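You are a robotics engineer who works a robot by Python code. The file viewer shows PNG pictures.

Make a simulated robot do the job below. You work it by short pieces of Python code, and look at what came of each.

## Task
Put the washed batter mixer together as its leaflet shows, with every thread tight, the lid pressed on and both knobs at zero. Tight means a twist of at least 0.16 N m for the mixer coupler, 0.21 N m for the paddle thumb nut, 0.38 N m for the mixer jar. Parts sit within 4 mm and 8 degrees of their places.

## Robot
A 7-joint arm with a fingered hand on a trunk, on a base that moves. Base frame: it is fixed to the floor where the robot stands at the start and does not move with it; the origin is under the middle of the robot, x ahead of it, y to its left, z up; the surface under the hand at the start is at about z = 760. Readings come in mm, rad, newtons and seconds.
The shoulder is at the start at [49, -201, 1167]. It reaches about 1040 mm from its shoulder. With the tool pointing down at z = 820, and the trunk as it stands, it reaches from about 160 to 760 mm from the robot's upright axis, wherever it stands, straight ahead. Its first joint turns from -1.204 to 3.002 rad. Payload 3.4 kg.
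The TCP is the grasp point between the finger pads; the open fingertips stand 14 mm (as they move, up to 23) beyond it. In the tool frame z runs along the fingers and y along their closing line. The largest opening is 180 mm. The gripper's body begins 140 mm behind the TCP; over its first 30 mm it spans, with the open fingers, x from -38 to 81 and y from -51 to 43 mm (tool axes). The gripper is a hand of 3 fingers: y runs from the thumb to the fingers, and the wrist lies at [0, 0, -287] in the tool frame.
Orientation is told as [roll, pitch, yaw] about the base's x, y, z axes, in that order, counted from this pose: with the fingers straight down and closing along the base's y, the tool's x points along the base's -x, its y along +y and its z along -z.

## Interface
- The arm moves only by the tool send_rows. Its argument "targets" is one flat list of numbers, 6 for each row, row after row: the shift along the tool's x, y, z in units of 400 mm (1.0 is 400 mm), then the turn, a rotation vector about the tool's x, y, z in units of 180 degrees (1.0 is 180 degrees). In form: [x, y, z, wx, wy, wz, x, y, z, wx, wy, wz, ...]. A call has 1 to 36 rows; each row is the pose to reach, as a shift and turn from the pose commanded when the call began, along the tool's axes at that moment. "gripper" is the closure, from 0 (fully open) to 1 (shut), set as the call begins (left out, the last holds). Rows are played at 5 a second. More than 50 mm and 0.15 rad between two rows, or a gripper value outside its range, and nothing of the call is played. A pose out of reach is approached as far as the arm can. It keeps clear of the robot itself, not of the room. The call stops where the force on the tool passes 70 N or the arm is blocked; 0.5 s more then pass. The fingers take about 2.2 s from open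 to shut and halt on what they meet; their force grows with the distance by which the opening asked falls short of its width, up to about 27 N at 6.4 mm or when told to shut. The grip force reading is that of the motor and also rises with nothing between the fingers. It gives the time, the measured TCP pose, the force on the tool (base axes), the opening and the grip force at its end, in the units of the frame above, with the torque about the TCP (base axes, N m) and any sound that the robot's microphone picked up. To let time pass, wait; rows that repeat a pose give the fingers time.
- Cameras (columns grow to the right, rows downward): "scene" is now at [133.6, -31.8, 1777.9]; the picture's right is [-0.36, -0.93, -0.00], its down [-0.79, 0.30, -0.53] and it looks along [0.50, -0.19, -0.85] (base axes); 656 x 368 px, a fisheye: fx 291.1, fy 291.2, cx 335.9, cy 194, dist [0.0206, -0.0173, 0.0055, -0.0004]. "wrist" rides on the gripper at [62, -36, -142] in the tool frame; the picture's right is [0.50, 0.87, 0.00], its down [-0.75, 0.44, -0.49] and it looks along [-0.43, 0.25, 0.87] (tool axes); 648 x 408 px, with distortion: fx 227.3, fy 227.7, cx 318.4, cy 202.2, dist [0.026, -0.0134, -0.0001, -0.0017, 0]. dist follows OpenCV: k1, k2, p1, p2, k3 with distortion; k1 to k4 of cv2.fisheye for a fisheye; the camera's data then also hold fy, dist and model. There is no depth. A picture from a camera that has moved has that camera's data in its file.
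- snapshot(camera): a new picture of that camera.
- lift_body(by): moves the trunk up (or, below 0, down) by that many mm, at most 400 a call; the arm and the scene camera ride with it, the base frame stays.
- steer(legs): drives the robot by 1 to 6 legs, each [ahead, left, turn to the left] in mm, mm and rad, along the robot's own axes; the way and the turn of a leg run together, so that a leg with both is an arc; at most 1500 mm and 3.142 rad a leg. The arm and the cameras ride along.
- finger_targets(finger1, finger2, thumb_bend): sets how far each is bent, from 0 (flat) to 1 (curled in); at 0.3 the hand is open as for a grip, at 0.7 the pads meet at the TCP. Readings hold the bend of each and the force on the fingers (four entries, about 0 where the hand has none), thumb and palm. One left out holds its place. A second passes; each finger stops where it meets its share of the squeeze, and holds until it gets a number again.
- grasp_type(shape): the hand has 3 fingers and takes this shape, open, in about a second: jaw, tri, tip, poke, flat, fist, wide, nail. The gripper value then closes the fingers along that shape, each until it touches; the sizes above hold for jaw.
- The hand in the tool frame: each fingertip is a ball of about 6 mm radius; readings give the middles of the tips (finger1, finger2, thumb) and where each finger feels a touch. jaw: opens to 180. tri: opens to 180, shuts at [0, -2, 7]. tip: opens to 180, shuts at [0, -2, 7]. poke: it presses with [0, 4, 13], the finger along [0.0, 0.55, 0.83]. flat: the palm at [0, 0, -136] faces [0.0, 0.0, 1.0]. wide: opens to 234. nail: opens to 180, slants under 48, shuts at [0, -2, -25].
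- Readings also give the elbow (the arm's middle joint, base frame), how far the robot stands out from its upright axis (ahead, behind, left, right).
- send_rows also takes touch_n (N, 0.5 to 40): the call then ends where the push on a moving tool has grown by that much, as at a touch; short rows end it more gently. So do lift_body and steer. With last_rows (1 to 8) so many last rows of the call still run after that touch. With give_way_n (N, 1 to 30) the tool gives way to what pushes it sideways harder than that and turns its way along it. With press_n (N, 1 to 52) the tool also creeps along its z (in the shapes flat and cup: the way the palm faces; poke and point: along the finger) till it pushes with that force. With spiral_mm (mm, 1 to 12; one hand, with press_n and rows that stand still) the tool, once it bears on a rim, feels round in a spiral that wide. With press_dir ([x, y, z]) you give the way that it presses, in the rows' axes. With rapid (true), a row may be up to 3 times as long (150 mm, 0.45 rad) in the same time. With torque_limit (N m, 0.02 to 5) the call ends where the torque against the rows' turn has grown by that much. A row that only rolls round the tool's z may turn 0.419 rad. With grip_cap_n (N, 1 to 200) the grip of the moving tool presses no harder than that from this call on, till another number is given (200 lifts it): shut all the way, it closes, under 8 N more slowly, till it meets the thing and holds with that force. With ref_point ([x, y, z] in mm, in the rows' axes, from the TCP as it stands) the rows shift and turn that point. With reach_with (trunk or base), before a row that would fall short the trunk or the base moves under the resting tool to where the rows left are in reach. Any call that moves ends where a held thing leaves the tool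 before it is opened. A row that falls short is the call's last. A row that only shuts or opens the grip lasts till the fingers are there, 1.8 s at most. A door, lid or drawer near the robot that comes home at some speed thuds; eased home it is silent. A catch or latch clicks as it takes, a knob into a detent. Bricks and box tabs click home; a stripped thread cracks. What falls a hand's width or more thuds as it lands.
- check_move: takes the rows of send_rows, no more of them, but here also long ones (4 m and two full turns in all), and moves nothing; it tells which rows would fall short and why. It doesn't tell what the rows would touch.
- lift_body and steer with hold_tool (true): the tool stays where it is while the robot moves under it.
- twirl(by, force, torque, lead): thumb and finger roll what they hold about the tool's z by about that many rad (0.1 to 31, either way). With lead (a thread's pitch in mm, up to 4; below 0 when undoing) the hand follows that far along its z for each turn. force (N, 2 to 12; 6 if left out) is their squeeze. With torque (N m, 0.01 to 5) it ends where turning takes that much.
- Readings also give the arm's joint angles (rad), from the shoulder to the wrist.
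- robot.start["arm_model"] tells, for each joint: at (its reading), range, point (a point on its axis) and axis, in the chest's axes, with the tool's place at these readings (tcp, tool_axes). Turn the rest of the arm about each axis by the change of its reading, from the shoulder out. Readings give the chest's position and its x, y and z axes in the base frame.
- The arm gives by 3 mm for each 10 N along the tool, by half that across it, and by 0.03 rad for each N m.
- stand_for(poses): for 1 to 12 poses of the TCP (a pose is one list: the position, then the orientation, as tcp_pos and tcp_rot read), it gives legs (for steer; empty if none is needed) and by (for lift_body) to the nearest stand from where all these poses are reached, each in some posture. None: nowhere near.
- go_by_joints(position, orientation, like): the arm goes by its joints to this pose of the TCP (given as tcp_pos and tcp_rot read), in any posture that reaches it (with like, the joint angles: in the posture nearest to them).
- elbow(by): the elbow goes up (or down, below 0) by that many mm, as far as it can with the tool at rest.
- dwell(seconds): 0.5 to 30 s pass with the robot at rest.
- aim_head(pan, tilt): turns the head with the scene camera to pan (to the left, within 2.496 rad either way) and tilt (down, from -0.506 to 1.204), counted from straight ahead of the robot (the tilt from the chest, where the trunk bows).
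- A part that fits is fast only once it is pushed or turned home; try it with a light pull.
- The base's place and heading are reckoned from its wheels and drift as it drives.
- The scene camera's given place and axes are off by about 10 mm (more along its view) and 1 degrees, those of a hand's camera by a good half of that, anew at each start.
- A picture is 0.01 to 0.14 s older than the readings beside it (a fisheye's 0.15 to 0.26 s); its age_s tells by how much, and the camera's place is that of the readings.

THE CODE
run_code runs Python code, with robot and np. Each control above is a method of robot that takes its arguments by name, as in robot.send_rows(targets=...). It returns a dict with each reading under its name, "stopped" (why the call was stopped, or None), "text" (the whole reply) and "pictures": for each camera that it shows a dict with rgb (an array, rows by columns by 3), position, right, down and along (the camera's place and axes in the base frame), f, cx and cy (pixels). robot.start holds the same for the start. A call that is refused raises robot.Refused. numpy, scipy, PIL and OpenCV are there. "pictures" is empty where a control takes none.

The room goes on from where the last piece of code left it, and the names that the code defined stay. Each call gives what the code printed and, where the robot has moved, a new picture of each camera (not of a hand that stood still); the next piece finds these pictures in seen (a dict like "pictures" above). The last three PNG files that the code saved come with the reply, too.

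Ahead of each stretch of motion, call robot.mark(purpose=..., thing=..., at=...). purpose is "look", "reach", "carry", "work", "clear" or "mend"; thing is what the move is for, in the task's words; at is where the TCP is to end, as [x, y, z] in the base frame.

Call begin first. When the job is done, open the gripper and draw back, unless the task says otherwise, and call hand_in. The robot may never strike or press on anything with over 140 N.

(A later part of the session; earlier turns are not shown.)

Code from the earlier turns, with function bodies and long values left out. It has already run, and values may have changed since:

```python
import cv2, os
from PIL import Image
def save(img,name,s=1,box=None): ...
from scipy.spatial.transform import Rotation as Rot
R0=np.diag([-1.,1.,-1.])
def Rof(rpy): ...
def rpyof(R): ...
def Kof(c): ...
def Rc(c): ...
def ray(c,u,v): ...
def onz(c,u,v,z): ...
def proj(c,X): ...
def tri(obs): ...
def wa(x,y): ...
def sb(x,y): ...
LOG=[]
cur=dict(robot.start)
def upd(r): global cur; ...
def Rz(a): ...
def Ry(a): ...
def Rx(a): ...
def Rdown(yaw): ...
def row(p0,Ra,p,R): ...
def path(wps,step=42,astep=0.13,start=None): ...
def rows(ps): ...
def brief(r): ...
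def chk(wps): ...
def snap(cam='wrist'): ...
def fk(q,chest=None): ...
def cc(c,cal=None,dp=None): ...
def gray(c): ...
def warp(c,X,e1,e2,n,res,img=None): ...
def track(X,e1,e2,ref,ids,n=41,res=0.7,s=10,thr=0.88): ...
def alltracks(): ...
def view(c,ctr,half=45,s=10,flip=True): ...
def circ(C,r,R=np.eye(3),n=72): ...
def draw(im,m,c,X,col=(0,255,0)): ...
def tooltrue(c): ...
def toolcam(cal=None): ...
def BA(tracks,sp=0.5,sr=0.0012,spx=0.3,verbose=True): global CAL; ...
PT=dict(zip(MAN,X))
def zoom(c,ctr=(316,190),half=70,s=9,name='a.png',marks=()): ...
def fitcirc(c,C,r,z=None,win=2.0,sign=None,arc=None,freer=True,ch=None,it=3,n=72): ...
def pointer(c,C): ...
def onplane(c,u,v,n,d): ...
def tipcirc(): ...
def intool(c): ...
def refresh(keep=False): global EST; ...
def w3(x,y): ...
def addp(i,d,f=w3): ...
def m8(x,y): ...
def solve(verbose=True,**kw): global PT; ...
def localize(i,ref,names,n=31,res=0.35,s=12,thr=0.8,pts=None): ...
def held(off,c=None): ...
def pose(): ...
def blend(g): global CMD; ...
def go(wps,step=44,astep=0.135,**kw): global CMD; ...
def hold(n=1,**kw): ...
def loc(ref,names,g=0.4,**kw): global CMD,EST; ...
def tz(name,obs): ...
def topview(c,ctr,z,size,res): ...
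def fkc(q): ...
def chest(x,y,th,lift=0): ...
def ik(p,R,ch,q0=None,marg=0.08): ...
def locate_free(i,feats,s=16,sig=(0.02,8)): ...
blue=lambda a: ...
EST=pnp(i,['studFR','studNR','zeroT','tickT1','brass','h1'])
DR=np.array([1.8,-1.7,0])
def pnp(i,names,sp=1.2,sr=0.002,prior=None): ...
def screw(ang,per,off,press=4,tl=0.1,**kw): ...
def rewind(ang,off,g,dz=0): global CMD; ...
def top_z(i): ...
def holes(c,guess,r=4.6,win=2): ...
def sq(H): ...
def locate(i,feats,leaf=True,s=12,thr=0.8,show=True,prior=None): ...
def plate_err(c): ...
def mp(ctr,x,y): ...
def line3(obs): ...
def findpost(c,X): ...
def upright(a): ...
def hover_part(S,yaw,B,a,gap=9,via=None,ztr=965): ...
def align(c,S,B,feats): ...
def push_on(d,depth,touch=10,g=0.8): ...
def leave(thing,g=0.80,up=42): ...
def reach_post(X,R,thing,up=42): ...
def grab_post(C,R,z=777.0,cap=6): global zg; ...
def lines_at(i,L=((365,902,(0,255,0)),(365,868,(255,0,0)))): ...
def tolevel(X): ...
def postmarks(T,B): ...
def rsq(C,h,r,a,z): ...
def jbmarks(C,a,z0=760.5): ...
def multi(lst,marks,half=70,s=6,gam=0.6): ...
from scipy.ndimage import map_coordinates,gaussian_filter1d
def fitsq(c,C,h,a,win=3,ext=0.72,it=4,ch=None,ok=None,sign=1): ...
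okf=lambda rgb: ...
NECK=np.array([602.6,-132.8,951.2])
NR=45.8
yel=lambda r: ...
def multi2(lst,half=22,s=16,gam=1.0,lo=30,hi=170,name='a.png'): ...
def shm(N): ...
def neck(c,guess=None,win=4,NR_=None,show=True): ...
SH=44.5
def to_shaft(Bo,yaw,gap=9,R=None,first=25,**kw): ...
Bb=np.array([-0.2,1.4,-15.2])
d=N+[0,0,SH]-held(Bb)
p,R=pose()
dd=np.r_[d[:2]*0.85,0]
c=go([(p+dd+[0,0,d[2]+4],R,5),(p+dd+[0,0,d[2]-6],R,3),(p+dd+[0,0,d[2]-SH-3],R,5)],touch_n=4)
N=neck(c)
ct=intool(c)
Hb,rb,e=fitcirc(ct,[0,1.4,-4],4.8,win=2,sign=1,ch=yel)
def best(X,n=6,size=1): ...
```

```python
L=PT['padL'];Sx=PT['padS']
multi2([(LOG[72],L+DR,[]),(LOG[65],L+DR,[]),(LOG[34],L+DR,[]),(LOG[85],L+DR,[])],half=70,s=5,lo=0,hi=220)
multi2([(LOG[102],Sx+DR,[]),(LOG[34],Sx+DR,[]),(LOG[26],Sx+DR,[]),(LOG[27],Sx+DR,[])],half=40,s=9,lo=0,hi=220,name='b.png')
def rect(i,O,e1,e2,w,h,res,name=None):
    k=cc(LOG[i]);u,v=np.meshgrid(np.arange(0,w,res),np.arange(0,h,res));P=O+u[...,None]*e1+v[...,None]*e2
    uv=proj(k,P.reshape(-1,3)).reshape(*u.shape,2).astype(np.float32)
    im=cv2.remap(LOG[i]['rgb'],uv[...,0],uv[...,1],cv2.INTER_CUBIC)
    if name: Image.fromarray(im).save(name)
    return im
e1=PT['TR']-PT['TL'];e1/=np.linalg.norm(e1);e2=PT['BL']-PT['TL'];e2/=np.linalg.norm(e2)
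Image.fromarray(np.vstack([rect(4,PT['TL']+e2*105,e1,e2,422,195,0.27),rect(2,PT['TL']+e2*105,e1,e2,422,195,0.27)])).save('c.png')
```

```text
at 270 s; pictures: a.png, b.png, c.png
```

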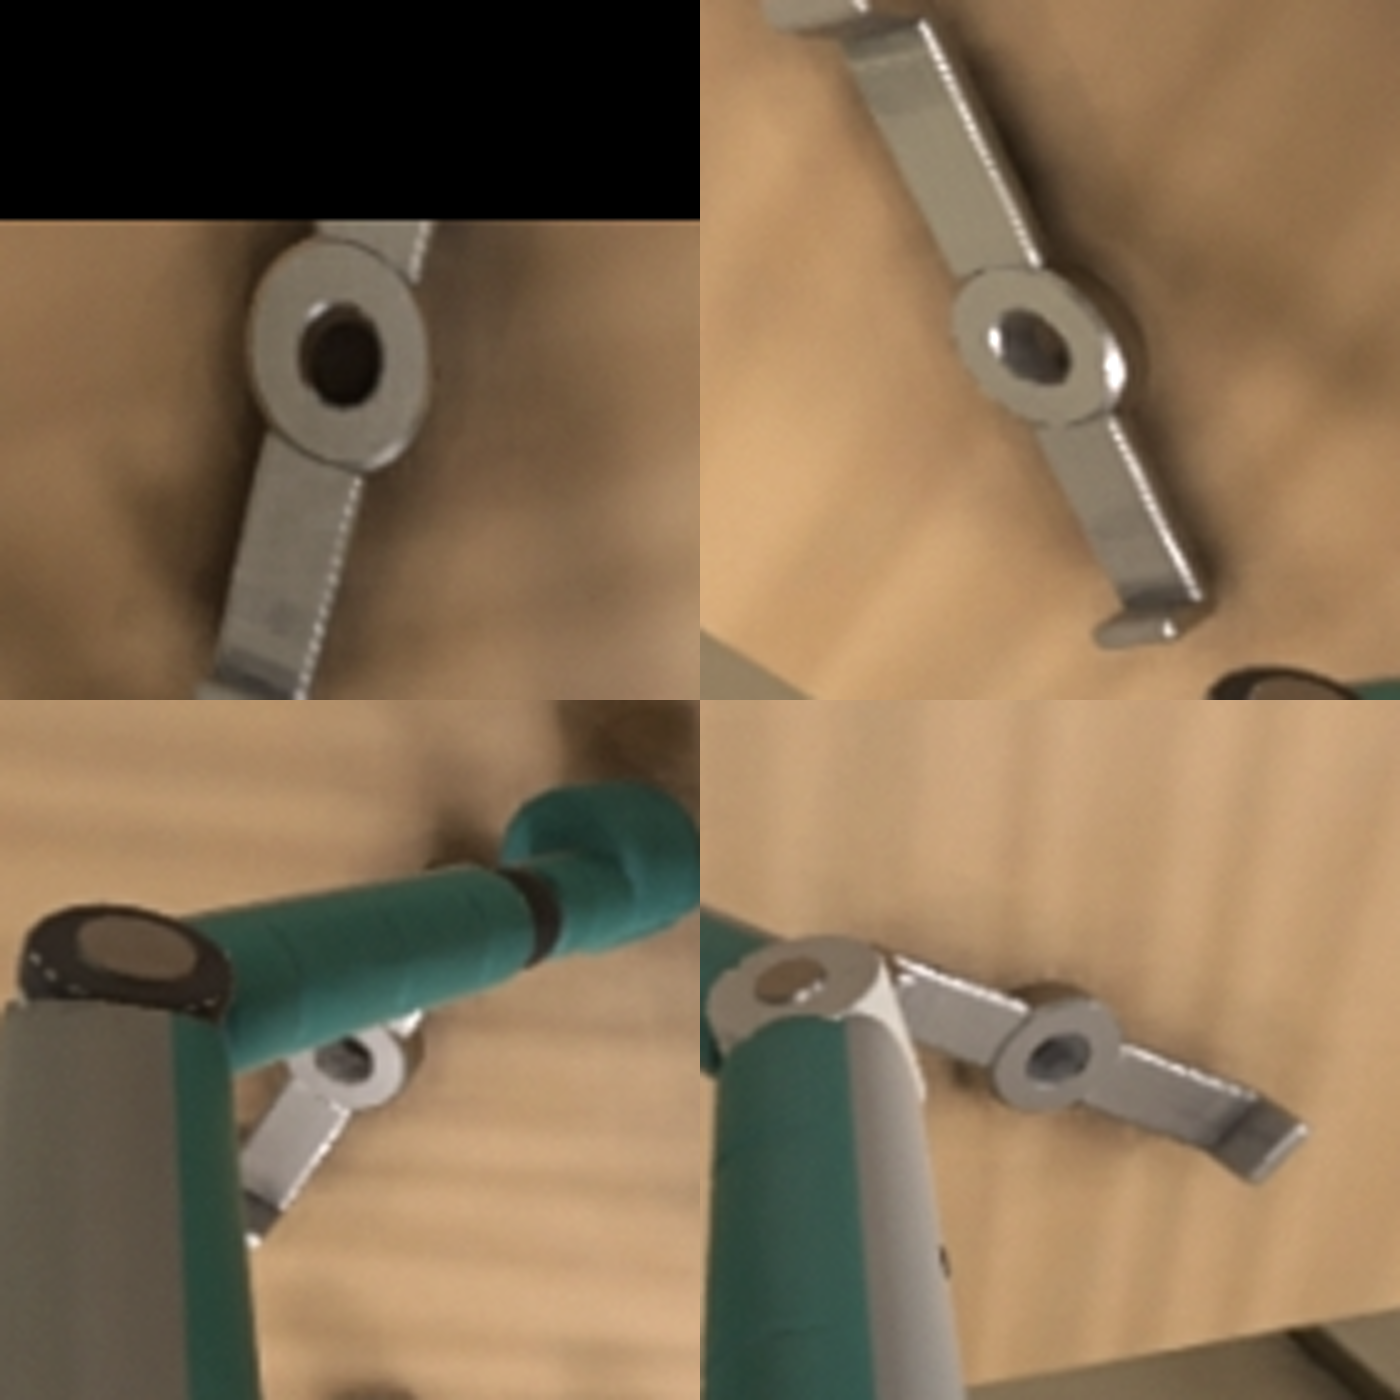

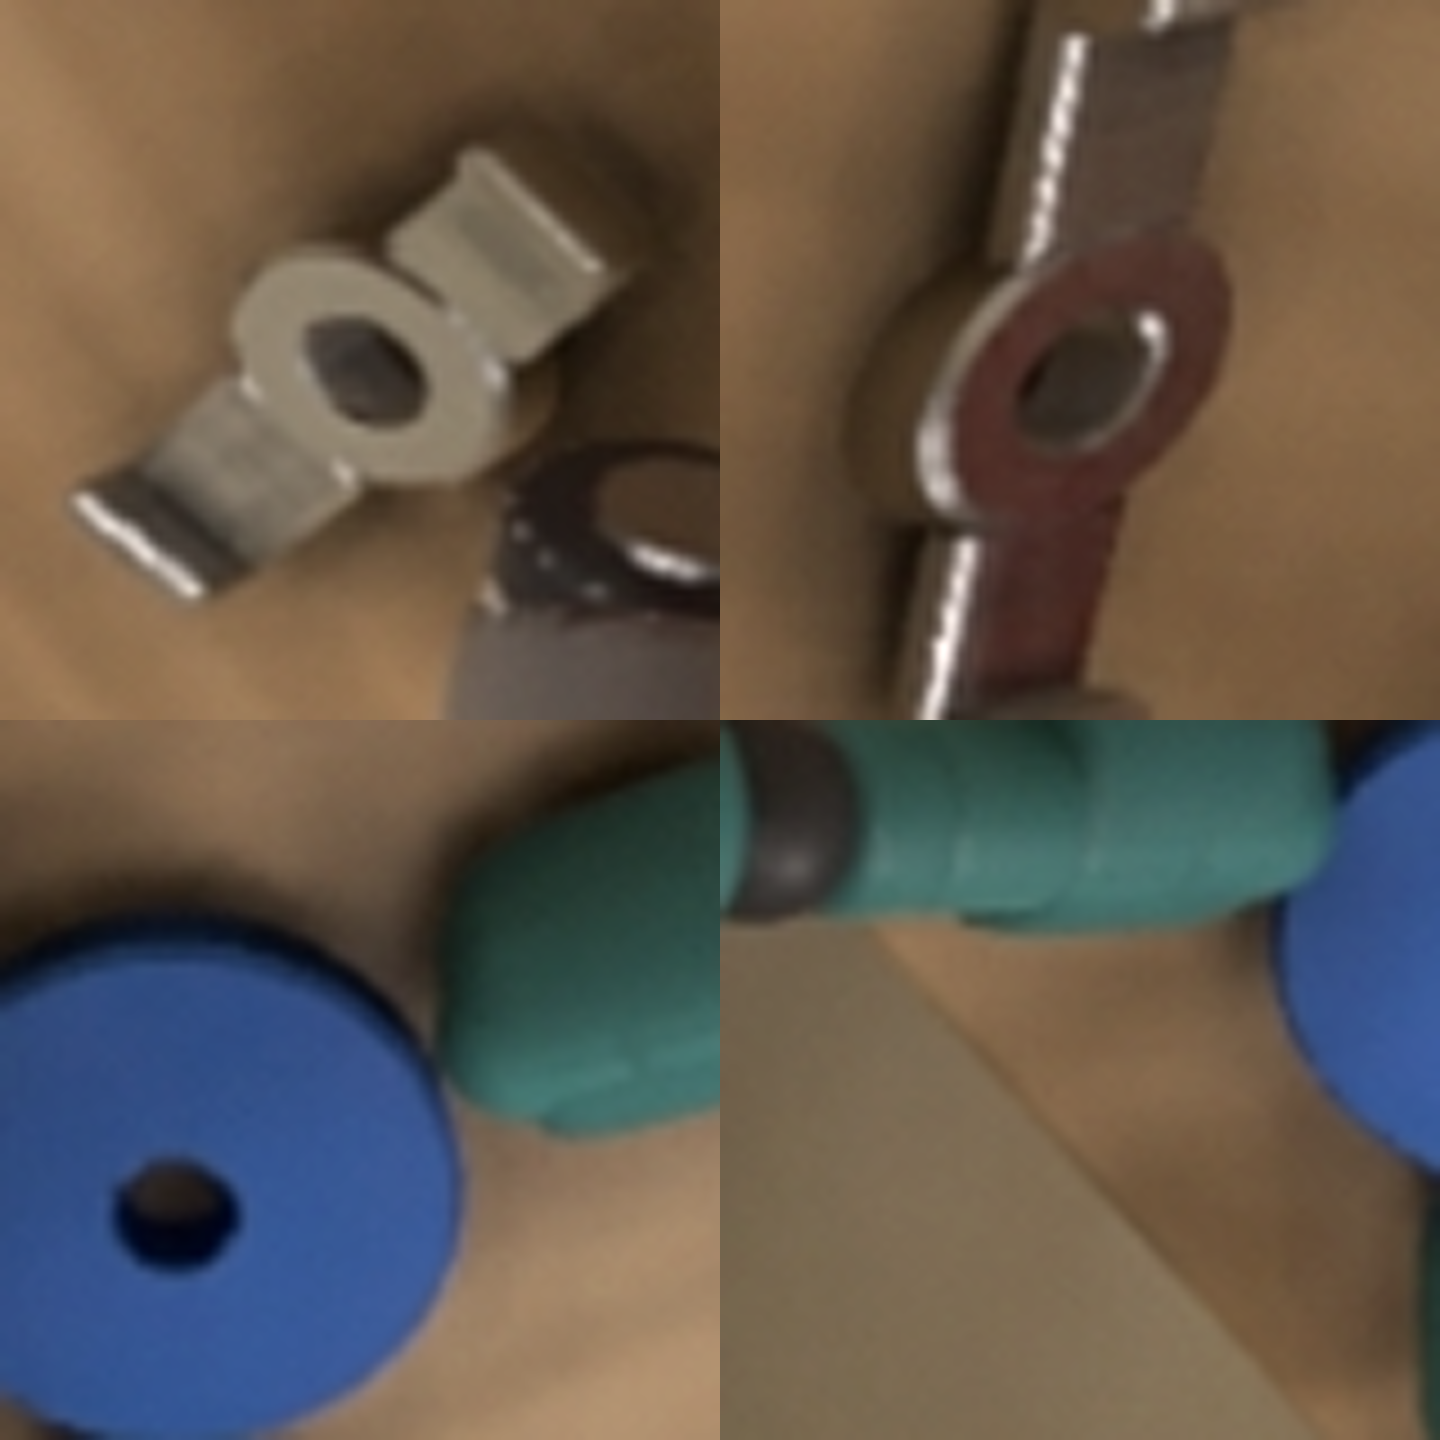

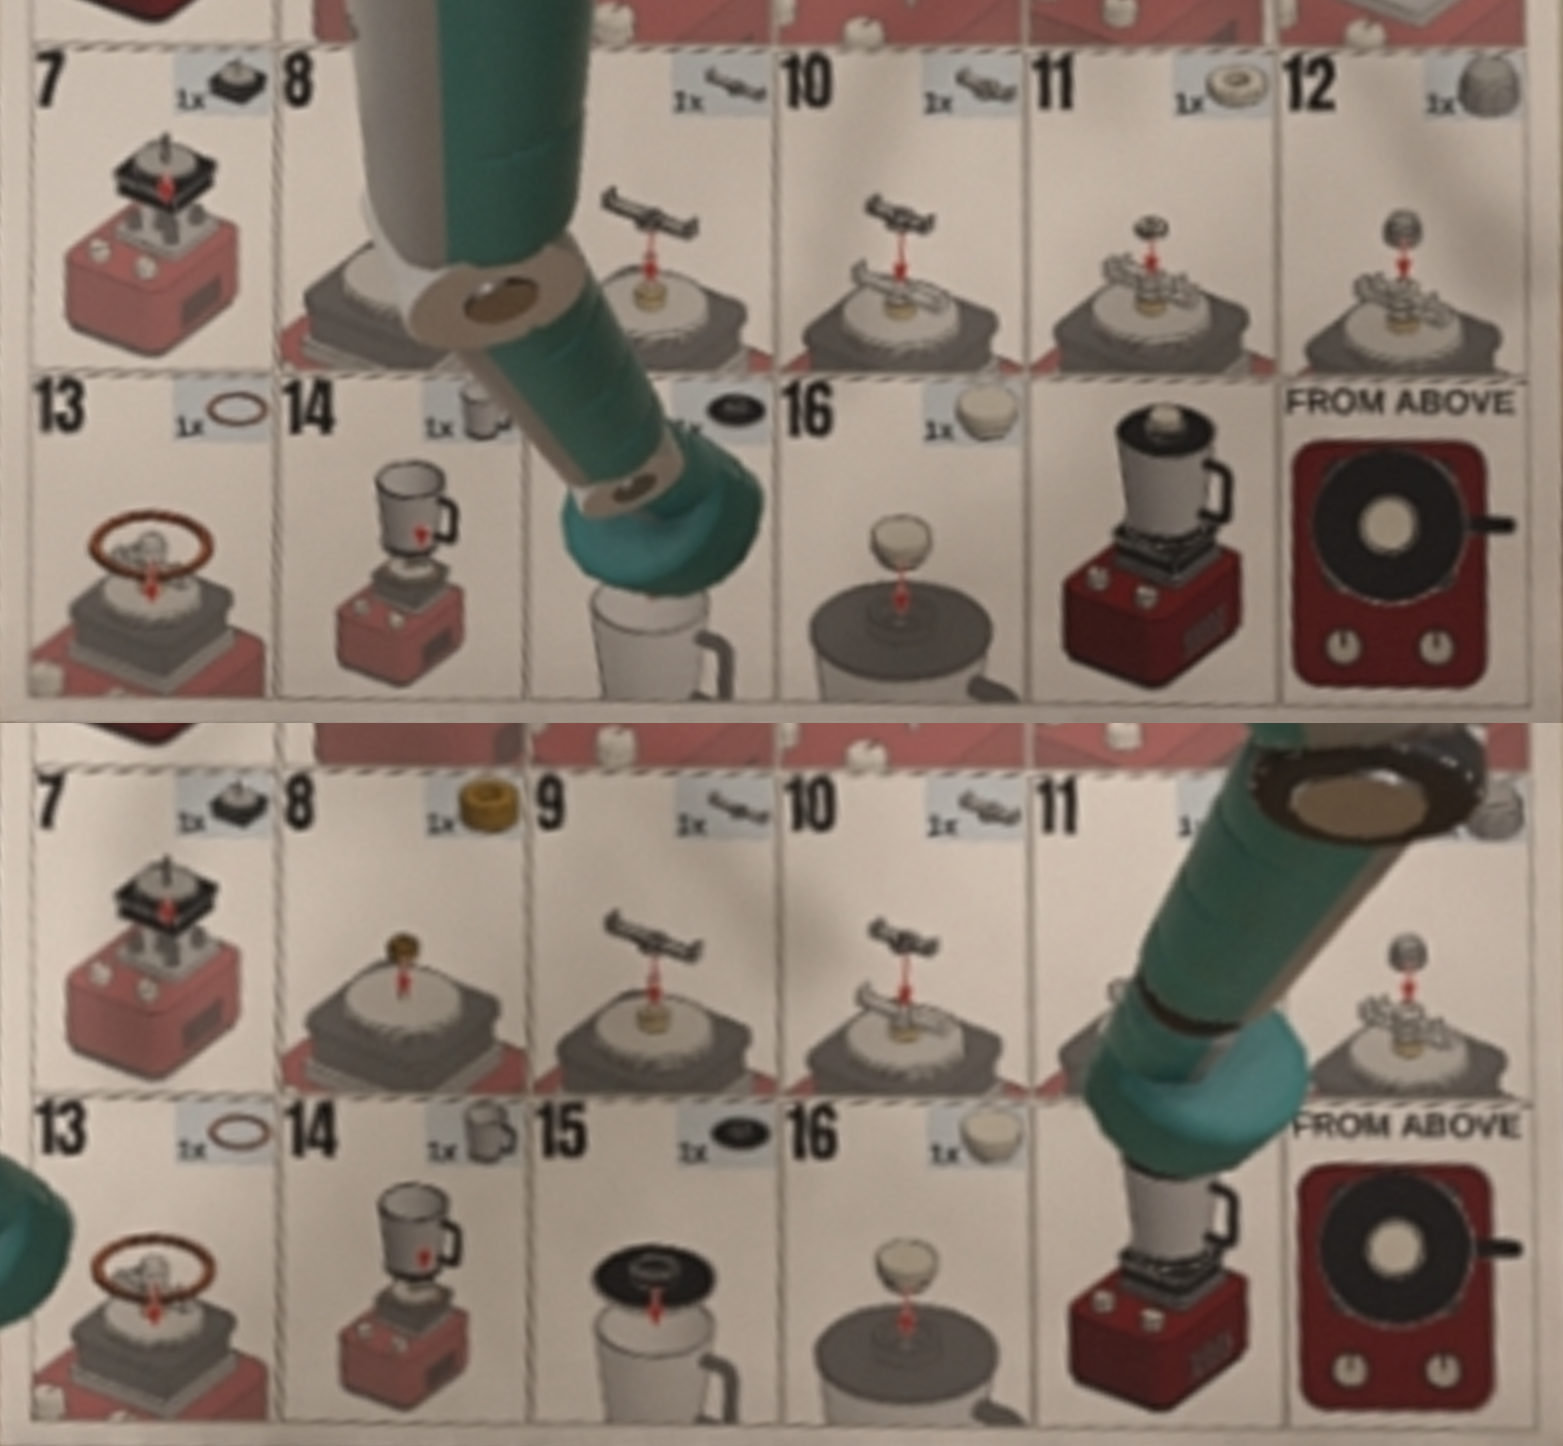

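```python
for i in range(25,32):
    c=LOG[i]
    if c.get('cam')=='wrist': print(i,tooltrue(c)[0],c['tips'])
ims=[]
for i in (26,27,28,30):
    im,m,_=view(cc(LOG[i]),(316,205),90,4);ims.append(im)
Image.fromarray(np.vstack([np.hstack(ims[:2]),np.hstack(ims[2:])])).save('a.png')
def top(i,X,z,half=60,res=0.17,gam=0.8):
    im=rect(i,np.array([X[0]+half,X[1]+half,z]),np.array([0,-1.,0]),np.array([-1.,0,0]),2*half,2*half,res)
    im=np.ascontiguousarray(np.clip((im/255.)**gam*255,0,255).astype(np.uint8))
    for t in np.arange(-half,half+1,10):
        for s_ in np.arange(-half,half+1,10): cv2.circle(im,(int((half+t)/res),int((half+s_)/res)),2 if (t or s_) else 4,(0,255,0),-1)
    return im
Image.fromarray(np.vstack([np.hstack([top(65,L+DR,767),top(85,L+DR,767)]),np.hstack([top(102,Sx+DR,768),top(34,Sx+DR,768)])])).save('b.png')
```

```text
25 [640.28 326.33 758.09] [[29.4, 16.9, -18.8], [-28.2, 16.4, -18.8], [-0.2, -33.0, -18.4]]
26 [642.17 325.56 744.12] [[25.7, 15.5, -25.2], [-26.1, 14.2, -25.0], [-0.9, -29.8, -24.6]]
27 [641.75 326.38 741.86] [[22.7, 13.1, -26.1], [-22.4, 12.9, -25.3], [0.5, -25.1, -26.5]]
28 [640.46 325.21 764.78] [[22.7, 13.1, -26.1], [-23.4, 13.1, -25.3], [-1.0, -26.2, -25.3]]
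29 [ 600.92 -132.16  891.37] [[22.7, 14.0, -26.7], [-22.1, 13.9, -24.4], [0.6, -25.3, -24.9]]
30 [ 603.98 -133.71  868.14] [[22.7, 14.0, -26.7], [-22.1, 13.9, -24.4], [0.6, -25.3, -24.9]]
31 [ 603.81 -133.71  868.23] [[25.2, 14.8, -24.2], [-24.4, 15.2, -24.0], [0.8, -28.3, -24.3]]
at 270 s; pictures: a.png, b.png
```

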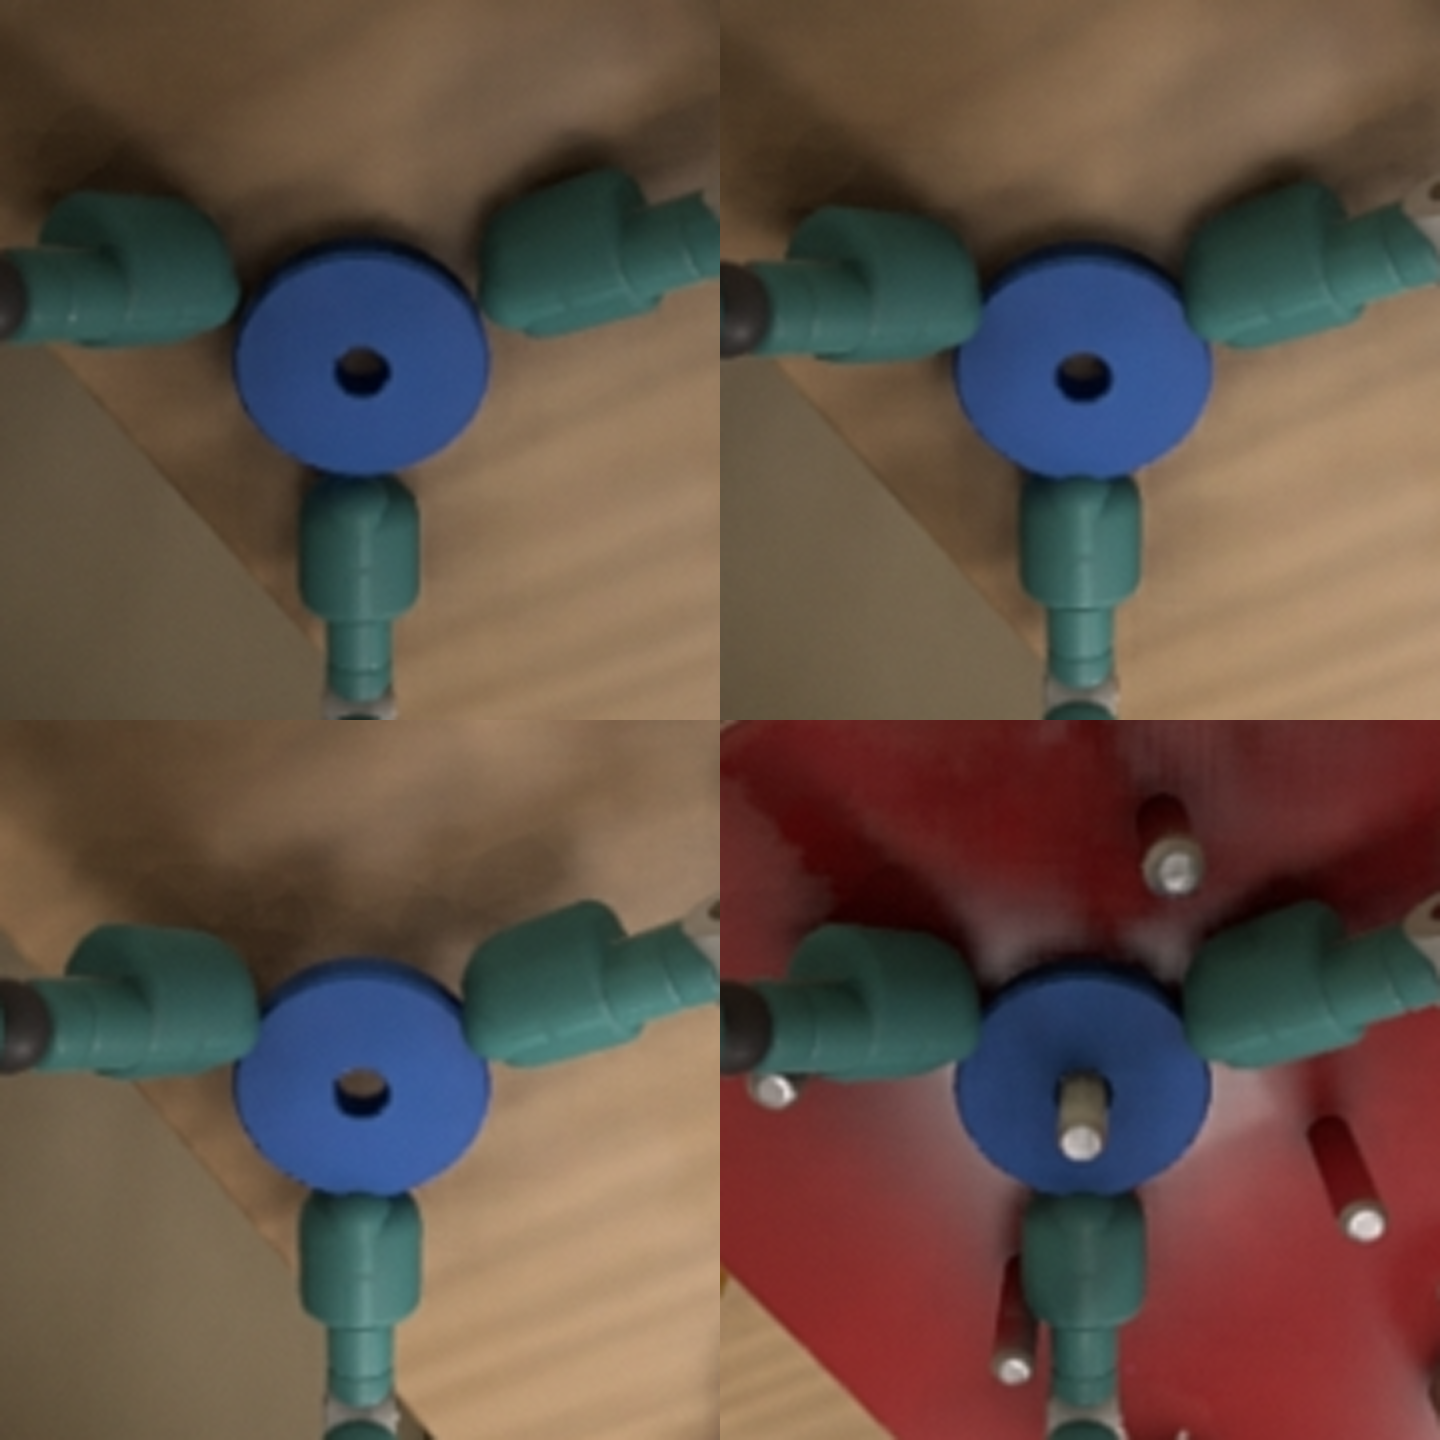

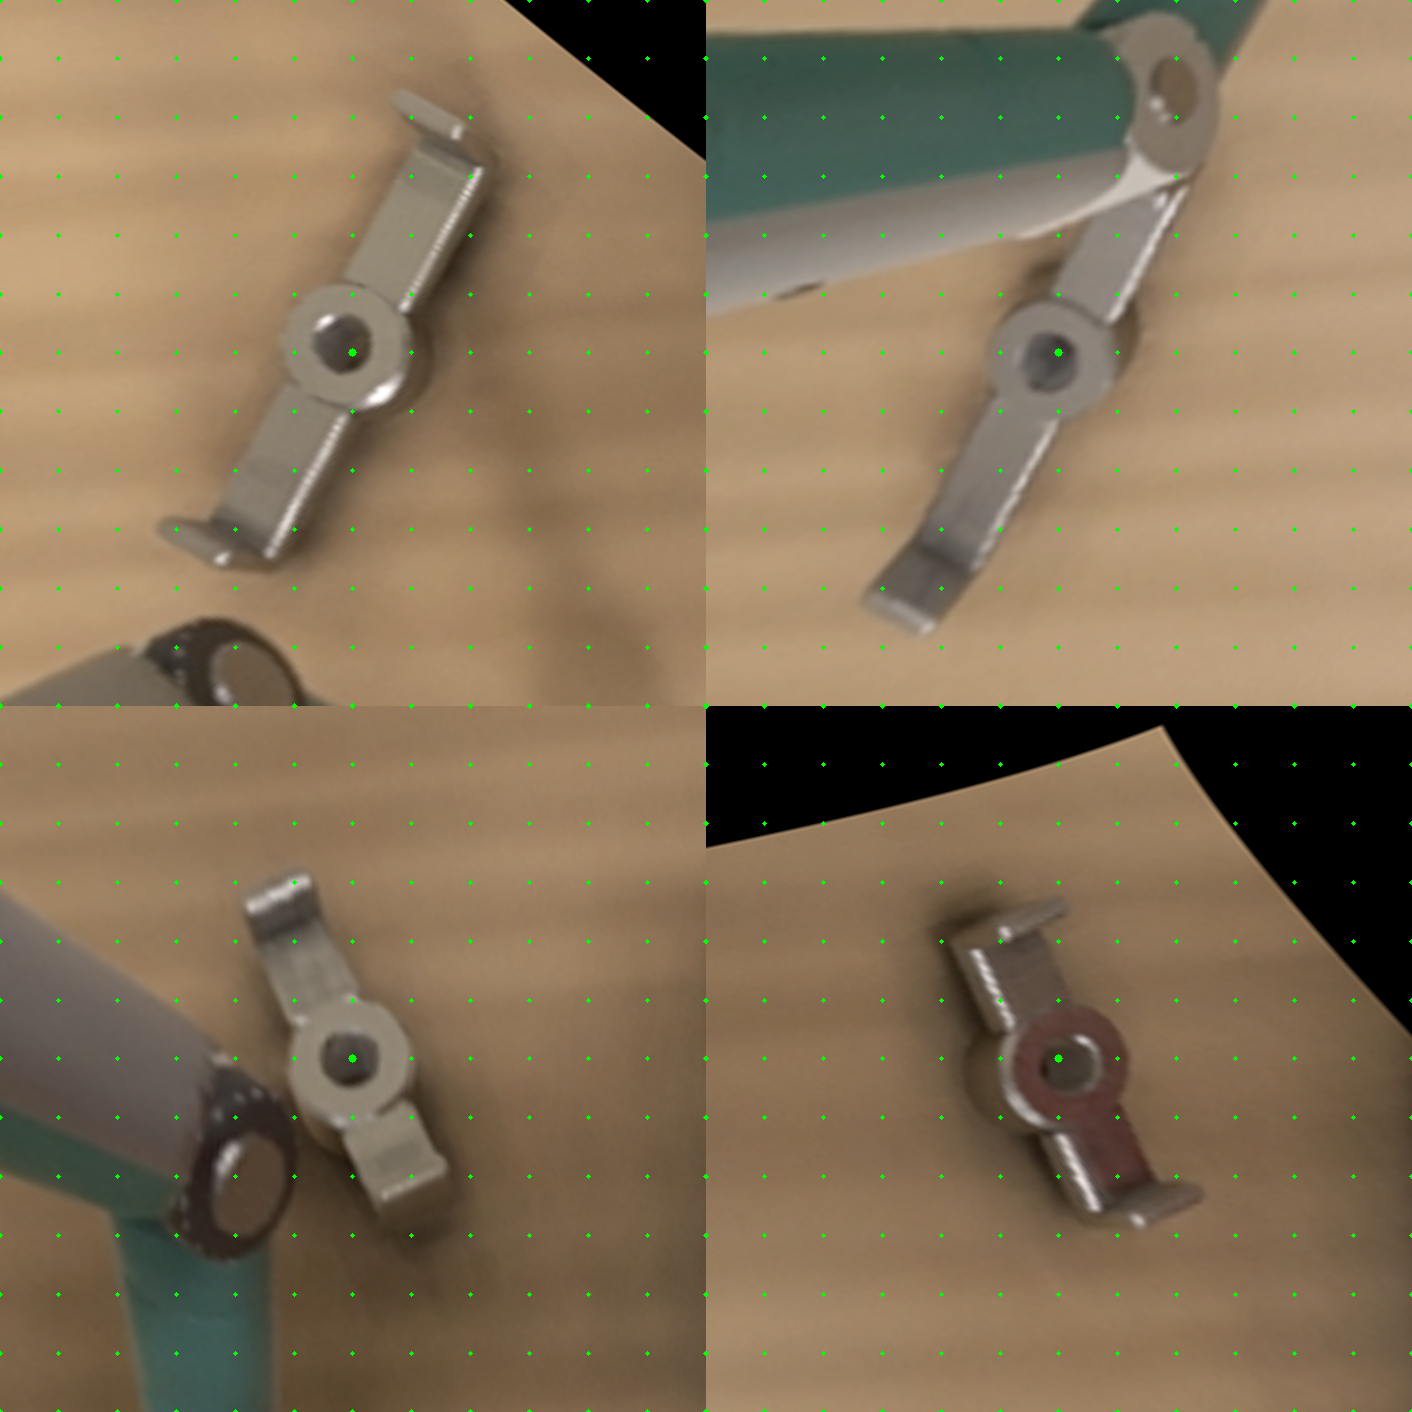

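```python
leave('brass bush',0.82,55)
p,R=pose();L=PT['padL'];yL=np.radians(153.1)
robot.mark(purpose='reach',thing='long paddle',at=[L[0],L[1],745])
w=[(p+[0,0,50],R,25),(np.array([585,-60,1025]),Rdown(1.15)),(np.array([545,110,985]),Rdown(2.0)),(np.array([515,225,935]),Rdown(yL))]
c=go(w)
r=upd(robot.grasp_type(shape='nail'));brief(r)
c=refresh();blend(0.5)
save(c['rgb'],'b.png',2)
```

```text
stopped: None | t=271.5 tcp_pos=[603.9, -135.9, 965.2] tcp_rot=[-0.006, 0.004, 0.703] force=[-0.3, -0.4, 0.3] wrist_torque=[0.03, 0.01, -0.01] finger_gap=34.5 finger_force=0.0 finger forces=[0.2, 0.2, 0.0, 0.0, 0.1, 0.1] joint angles=[1.477, 1.098, -1.368, 2.03, -1.593, 1.679, 2.07]
   > mean force: [0.0, 0.1, 0.9]
   > joints allow a turn about the tool's z of: [0.873, -5.061]
pic 106 tool [ 604.8  -135.57  964.89] [-0.0032, 0.0047, 0.7035]
stopped: None | t=275.6 tcp_pos=[516.3, 226.4, 934.5] tcp_rot=[0.0, 0.003, 2.671] force=[0.1, 0.3, 1.2] wrist_torque=[-0.01, -0.03, 0.0] finger_gap=33.8 finger_force=0.0 finger forces=[0.0, 0.0, 0.0, 0.0, 0.0, 0.0] joint angles=[1.491, 0.12, -1.478, 1.553, -1.695, 1.648, 0.6]
   > joints allow a turn about the tool's z of: [2.443, -3.491]
pic 107 tool [517.83 226.23 935.04] [-0.0005, 0.0023, 2.6694]
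   err [2.83 1.23 0.04]
stopped: None | t=276.5 tcp_pos=[517.2, 226.1, 935.0] tcp_rot=[-0.005, 0.0, 2.667] force=[-1.0, 0.8, -0.5] wrist_torque=[-0.02, -0.02, 0.0] finger_gap=179.3 finger_force=0.1 finger forces=[0.1, 0.0, 0.1, 0.0, 0.0, 0.0] joint angles=[1.489, 0.124, -1.477, 1.559, -1.695, 1.644, 0.604]
pic 108 tool [516.97 226.78 934.94] [-0.0065, -0.0011, 2.667]
at 276 s; pictures: scene, wrist, b.png
```

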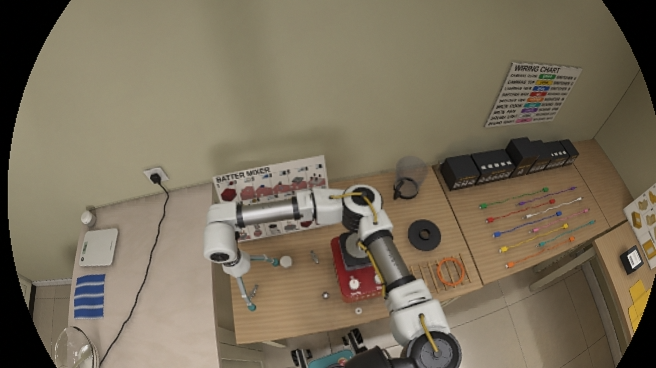

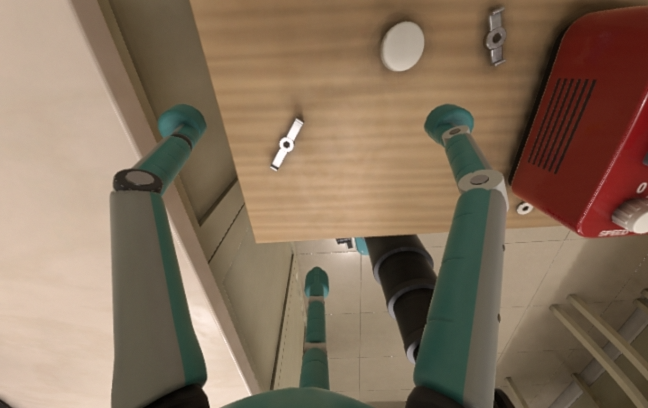

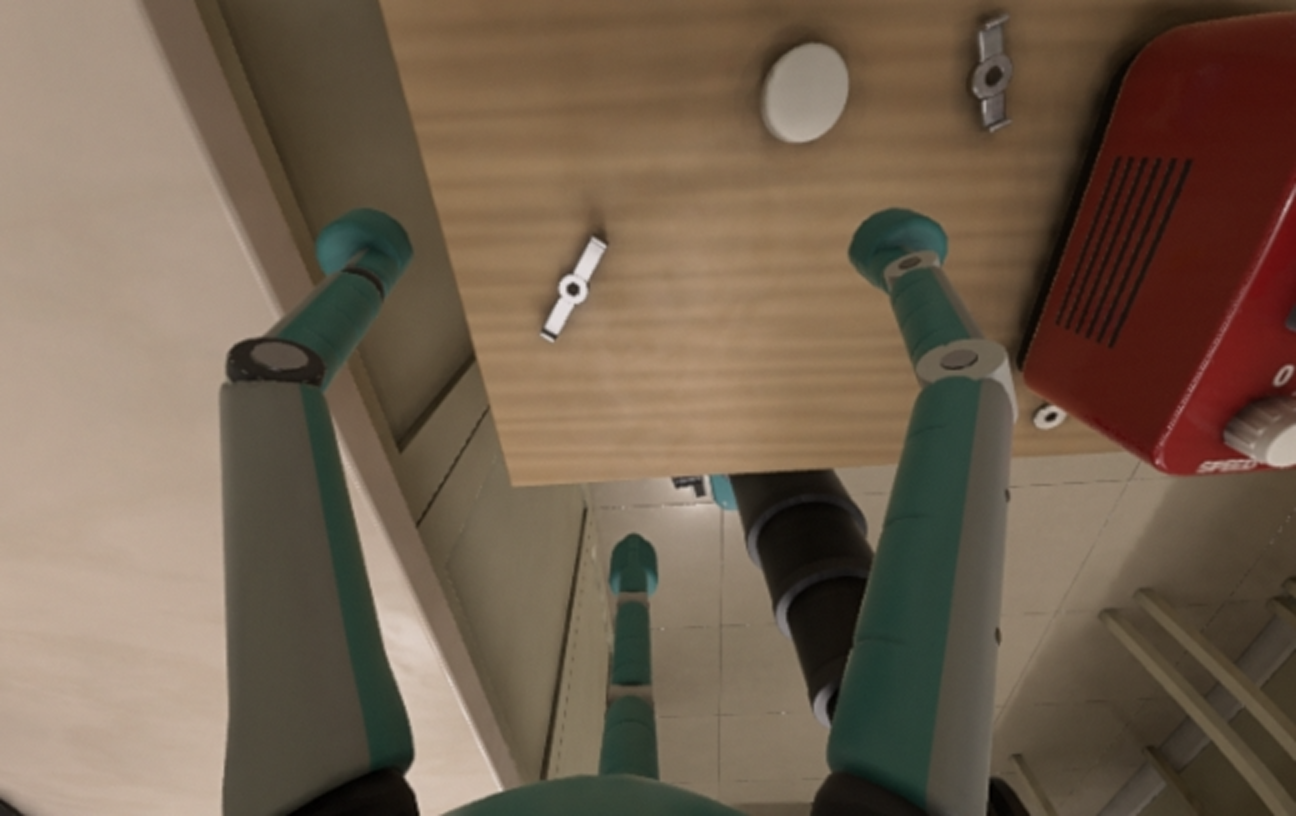

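```python
print(cur['elbow'])
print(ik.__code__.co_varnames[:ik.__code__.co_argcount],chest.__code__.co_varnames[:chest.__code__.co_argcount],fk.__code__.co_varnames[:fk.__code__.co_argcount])
Hl,rl,e=fitcirc(c,L+DR,4.8,win=3,sign=1);print(Hl,rl,e)
def fitaxis(c,H,a,r0,r1,hw=6,win=2.5,dz=-0.7):
    "heading of a bar through H from its two long edges"
    k=cc(c);g=gray(c);t=np.linspace(-win,win,41)
    for it in range(3):
        e=np.array([np.cos(a),np.sin(a),0]);n=np.array([-e[1],e[0],0]);A=[];E=[];W=[]
        for s in (1,-1):
            for u in np.r_[np.linspace(r0,r1,15),-np.linspace(r0,r1,15)]:
                P=H+[0,0,dz]+u*e+np.outer(s*(hw+t),n);uv=proj(k,P)
                I=map_coordinates(g,[uv[:,1],uv[:,0]],order=3);D=np.abs(gaussian_filter1d(I,3,order=1,mode='nearest'));j=D.argmax()
                if 0<j<40: A.append([s*u,s==1,s==-1]);E.append(t[j]);W.append(D[j])
        A,E,W=np.array(A,float),np.array(E),np.array(W);W=np.minimum(W/np.median(W),1.2);ww=W.copy()
        for q in range(8):
            s_=np.linalg.lstsq(A*ww[:,None],E*ww,rcond=None)[0];res=E-A@s_;ww=W/np.sqrt(1+(res/0.3)**2)
        a+=s_[0]
    print('axis',np.degrees(a),s_[1:],np.median(abs(res)));return a
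aL=fitaxis(c,Hl,yL,13,35)
try: print(ik(np.array([504,266,743.]),Rdown(yL),chest(134.4,-28,0.279,60)))
except Exception as e: print(e)
chk([(np.array([504,266,743.]),Rdown(yL))]);
```

```text
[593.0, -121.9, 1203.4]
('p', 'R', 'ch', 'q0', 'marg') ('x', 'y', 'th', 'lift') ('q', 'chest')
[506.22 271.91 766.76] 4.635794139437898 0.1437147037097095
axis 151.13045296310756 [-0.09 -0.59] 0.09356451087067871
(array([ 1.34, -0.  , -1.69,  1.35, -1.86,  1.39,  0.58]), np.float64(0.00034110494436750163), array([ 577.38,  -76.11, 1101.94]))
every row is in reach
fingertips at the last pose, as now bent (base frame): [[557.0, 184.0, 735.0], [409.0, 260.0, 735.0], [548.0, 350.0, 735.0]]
at 276 s; pictures: scene, wrist
```

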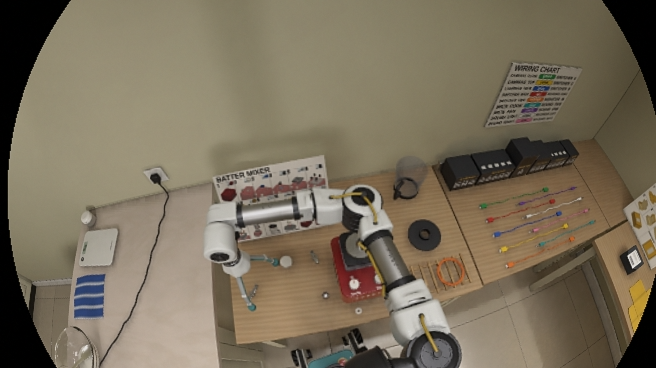

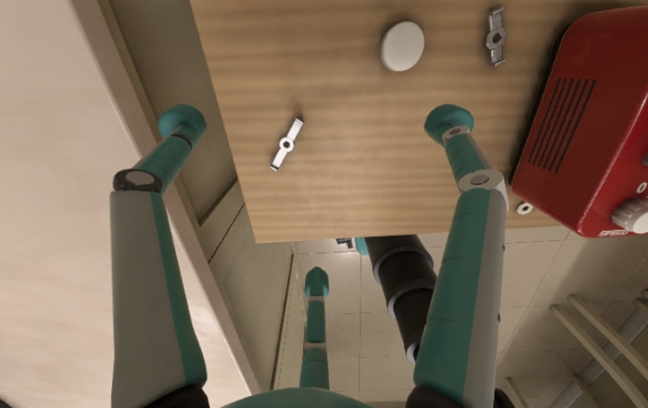

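```python
yL=np.radians(152.0);off=np.array([0,-4.5,0])
T=Hl-Rz(yL)@off
c=go([(np.r_[T[0]+3,T[1]-10,850],Rdown(yL),20),(np.r_[T[:2],795],Rdown(yL),19),(np.r_[T[:2],770],Rdown(yL),9)],gripper=0.742)
print(cur['elbow']);tipcirc()
Hl,rl,e=fitcirc(c,Hl,4.8,win=3,sign=1);print(Hl,rl,e,tolevel(Hl));aL=fitaxis(c,Hl,yL,13,35)
zoom(c,ctr=(316,205),half=100,s=5,marks=[circ(Hl,11)])
```

```text
stopped: None | t=279.1 tcp_pos=[505.2, 268.0, 770.1] tcp_rot=[-0.004, 0.004, 2.653] force=[0.5, 0.4, 0.4] wrist_torque=[0.03, 0.06, 0.0] finger_gap=46.5 finger_force=0.1 finger forces=[0.0, 0.0, 0.0, 0.1, 0.0, 0.1] joint angles=[1.281, -0.005, -1.639, 1.326, -1.881, 1.433, 0.56]
   > joints allow a turn about the tool's z of: [2.967, -3.491]
pic 109 tool [504.95 268.62 770.25] [-0.0019, 0.003, 2.6517]
   err [0.83 0.68 0.25]
[559.1, -81.4, 1119.3]
tips [[25.3, 16.1, -25.2], [-26.2, 13.9, -24.3], [-0.2, -30.8, -25.0]] centre [ 0.22 -0.65] r 30.157750638878976
[506.22 270.84 766.76] 4.9108913403656205 0.020778572239975254 [-0.07 -2.55 -3.49]
axis 151.3204140475791 [-0.4  -0.67] 0.07882564160145544
at 279 s; pictures: scene, wrist, a.png
```

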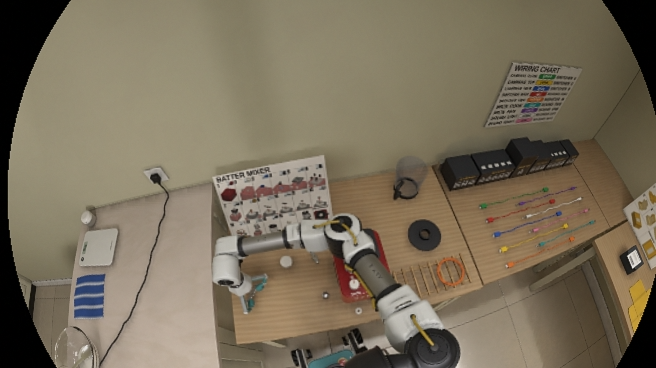

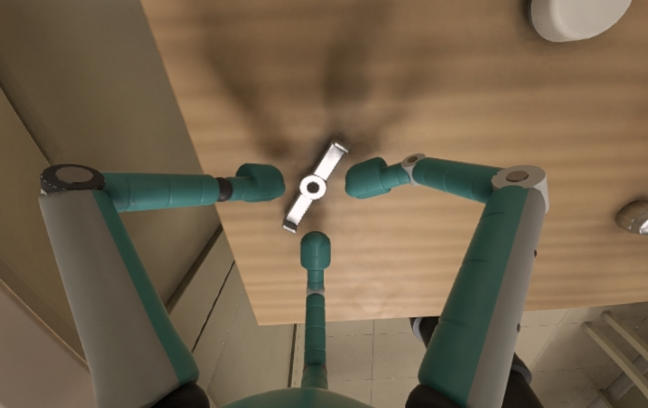

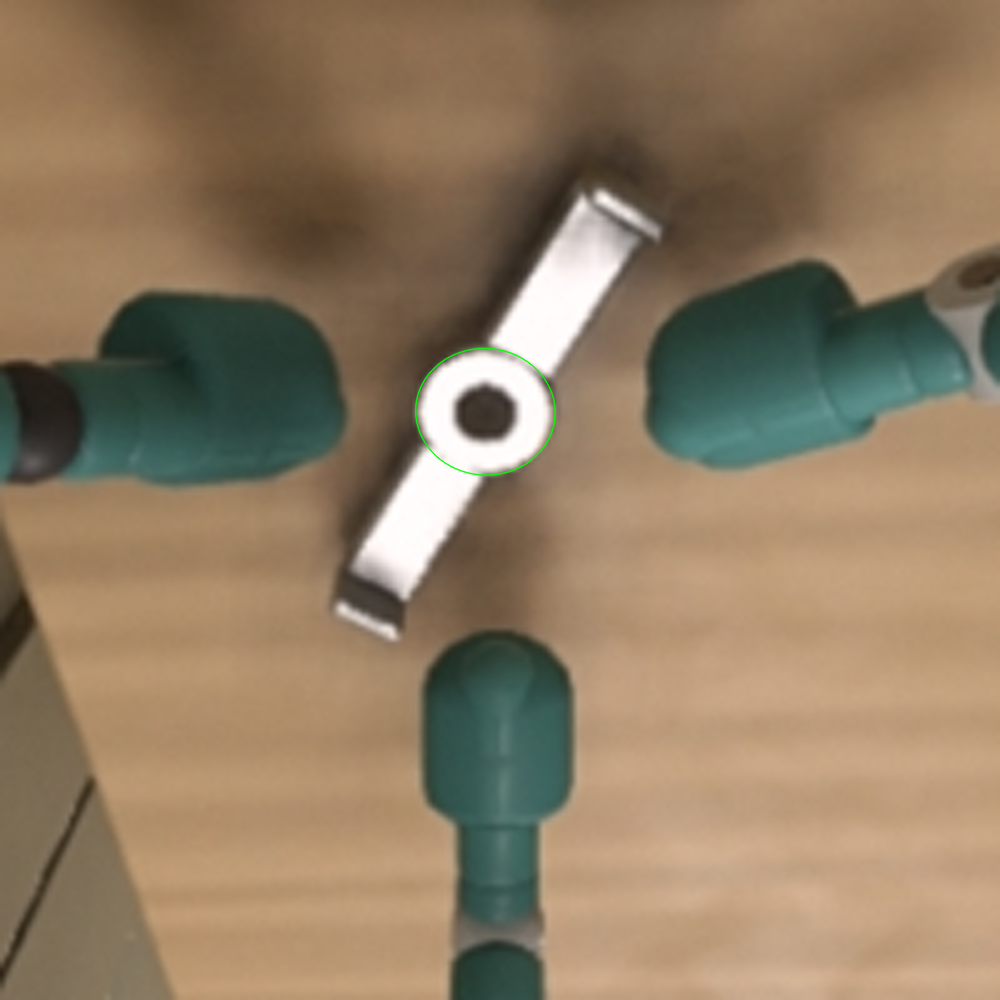

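```python
p,R=pose();T=Hl-Rz(aL)@np.array([0,-5.0,0]);d=T-EST[0];R2=Rz(aL-rpyof(EST[1])[2])@R
c=go([(p+[d[0],d[1],-17],R2,9),(p+[d[0],d[1],-31],R2,2.5)],touch_n=2.5)
Hl,rl,e=fitcirc(c,Hl,4.8,win=3,sign=1);print(Hl,rl,e,tolevel(Hl));aL=fitaxis(c,Hl,yL,13,35);tipcirc()
zoom(c,ctr=(316,205),half=100,s=5,marks=[circ(Hl,11)])
```

```text
stopped: stopped in row 8: the force on the tool changed by as much as was asked; the commanded pose now lies on the row's line, as far along as the tool got | t=281.7 tcp_pos=[502.9, 263.7, 742.1] tcp_rot=[-0.006, 0.001, 2.644] force=[-0.5, 0.3, 2.5] wrist_torque=[0.06, -0.02, 0.0] finger_gap=46.5 finger_force=0.1 finger forces=[0.0, 0.0, 0.1, 0.0, 2.8, 0.1] joint angles=[1.244, -0.003, -1.662, 1.304, -1.909, 1.393, 0.56]
   > touch: [-, -, [-0.4, -29.5, -16.6]]
   > joints allow a turn about the tool's z of: [2.967, -3.491]
   > stopped in row 8: the force on the tool changed by as much as was asked; the commanded pose now lies on the row's line, as far along as the tool got
pic 110 tool [502.78 264.81 743.17] [-0.0059, 0.0036, 2.6442]
   err [-0.5  -1.19  4.08]
[505.6  270.5  766.76] 4.983780502929495 0.012069392171778465 [ 0.15 -6.49 23.55]
axis 151.44022520775732 [-0.35 -0.58] 0.09571787126968156
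tips [[25.3, 16.1, -25.2], [-26.1, 15.4, -25.1], [0.3, -29.6, -24.3]] centre [-0.19  0.36] r 29.96033612059642
at 282 s; pictures: scene, wrist, a.png
```

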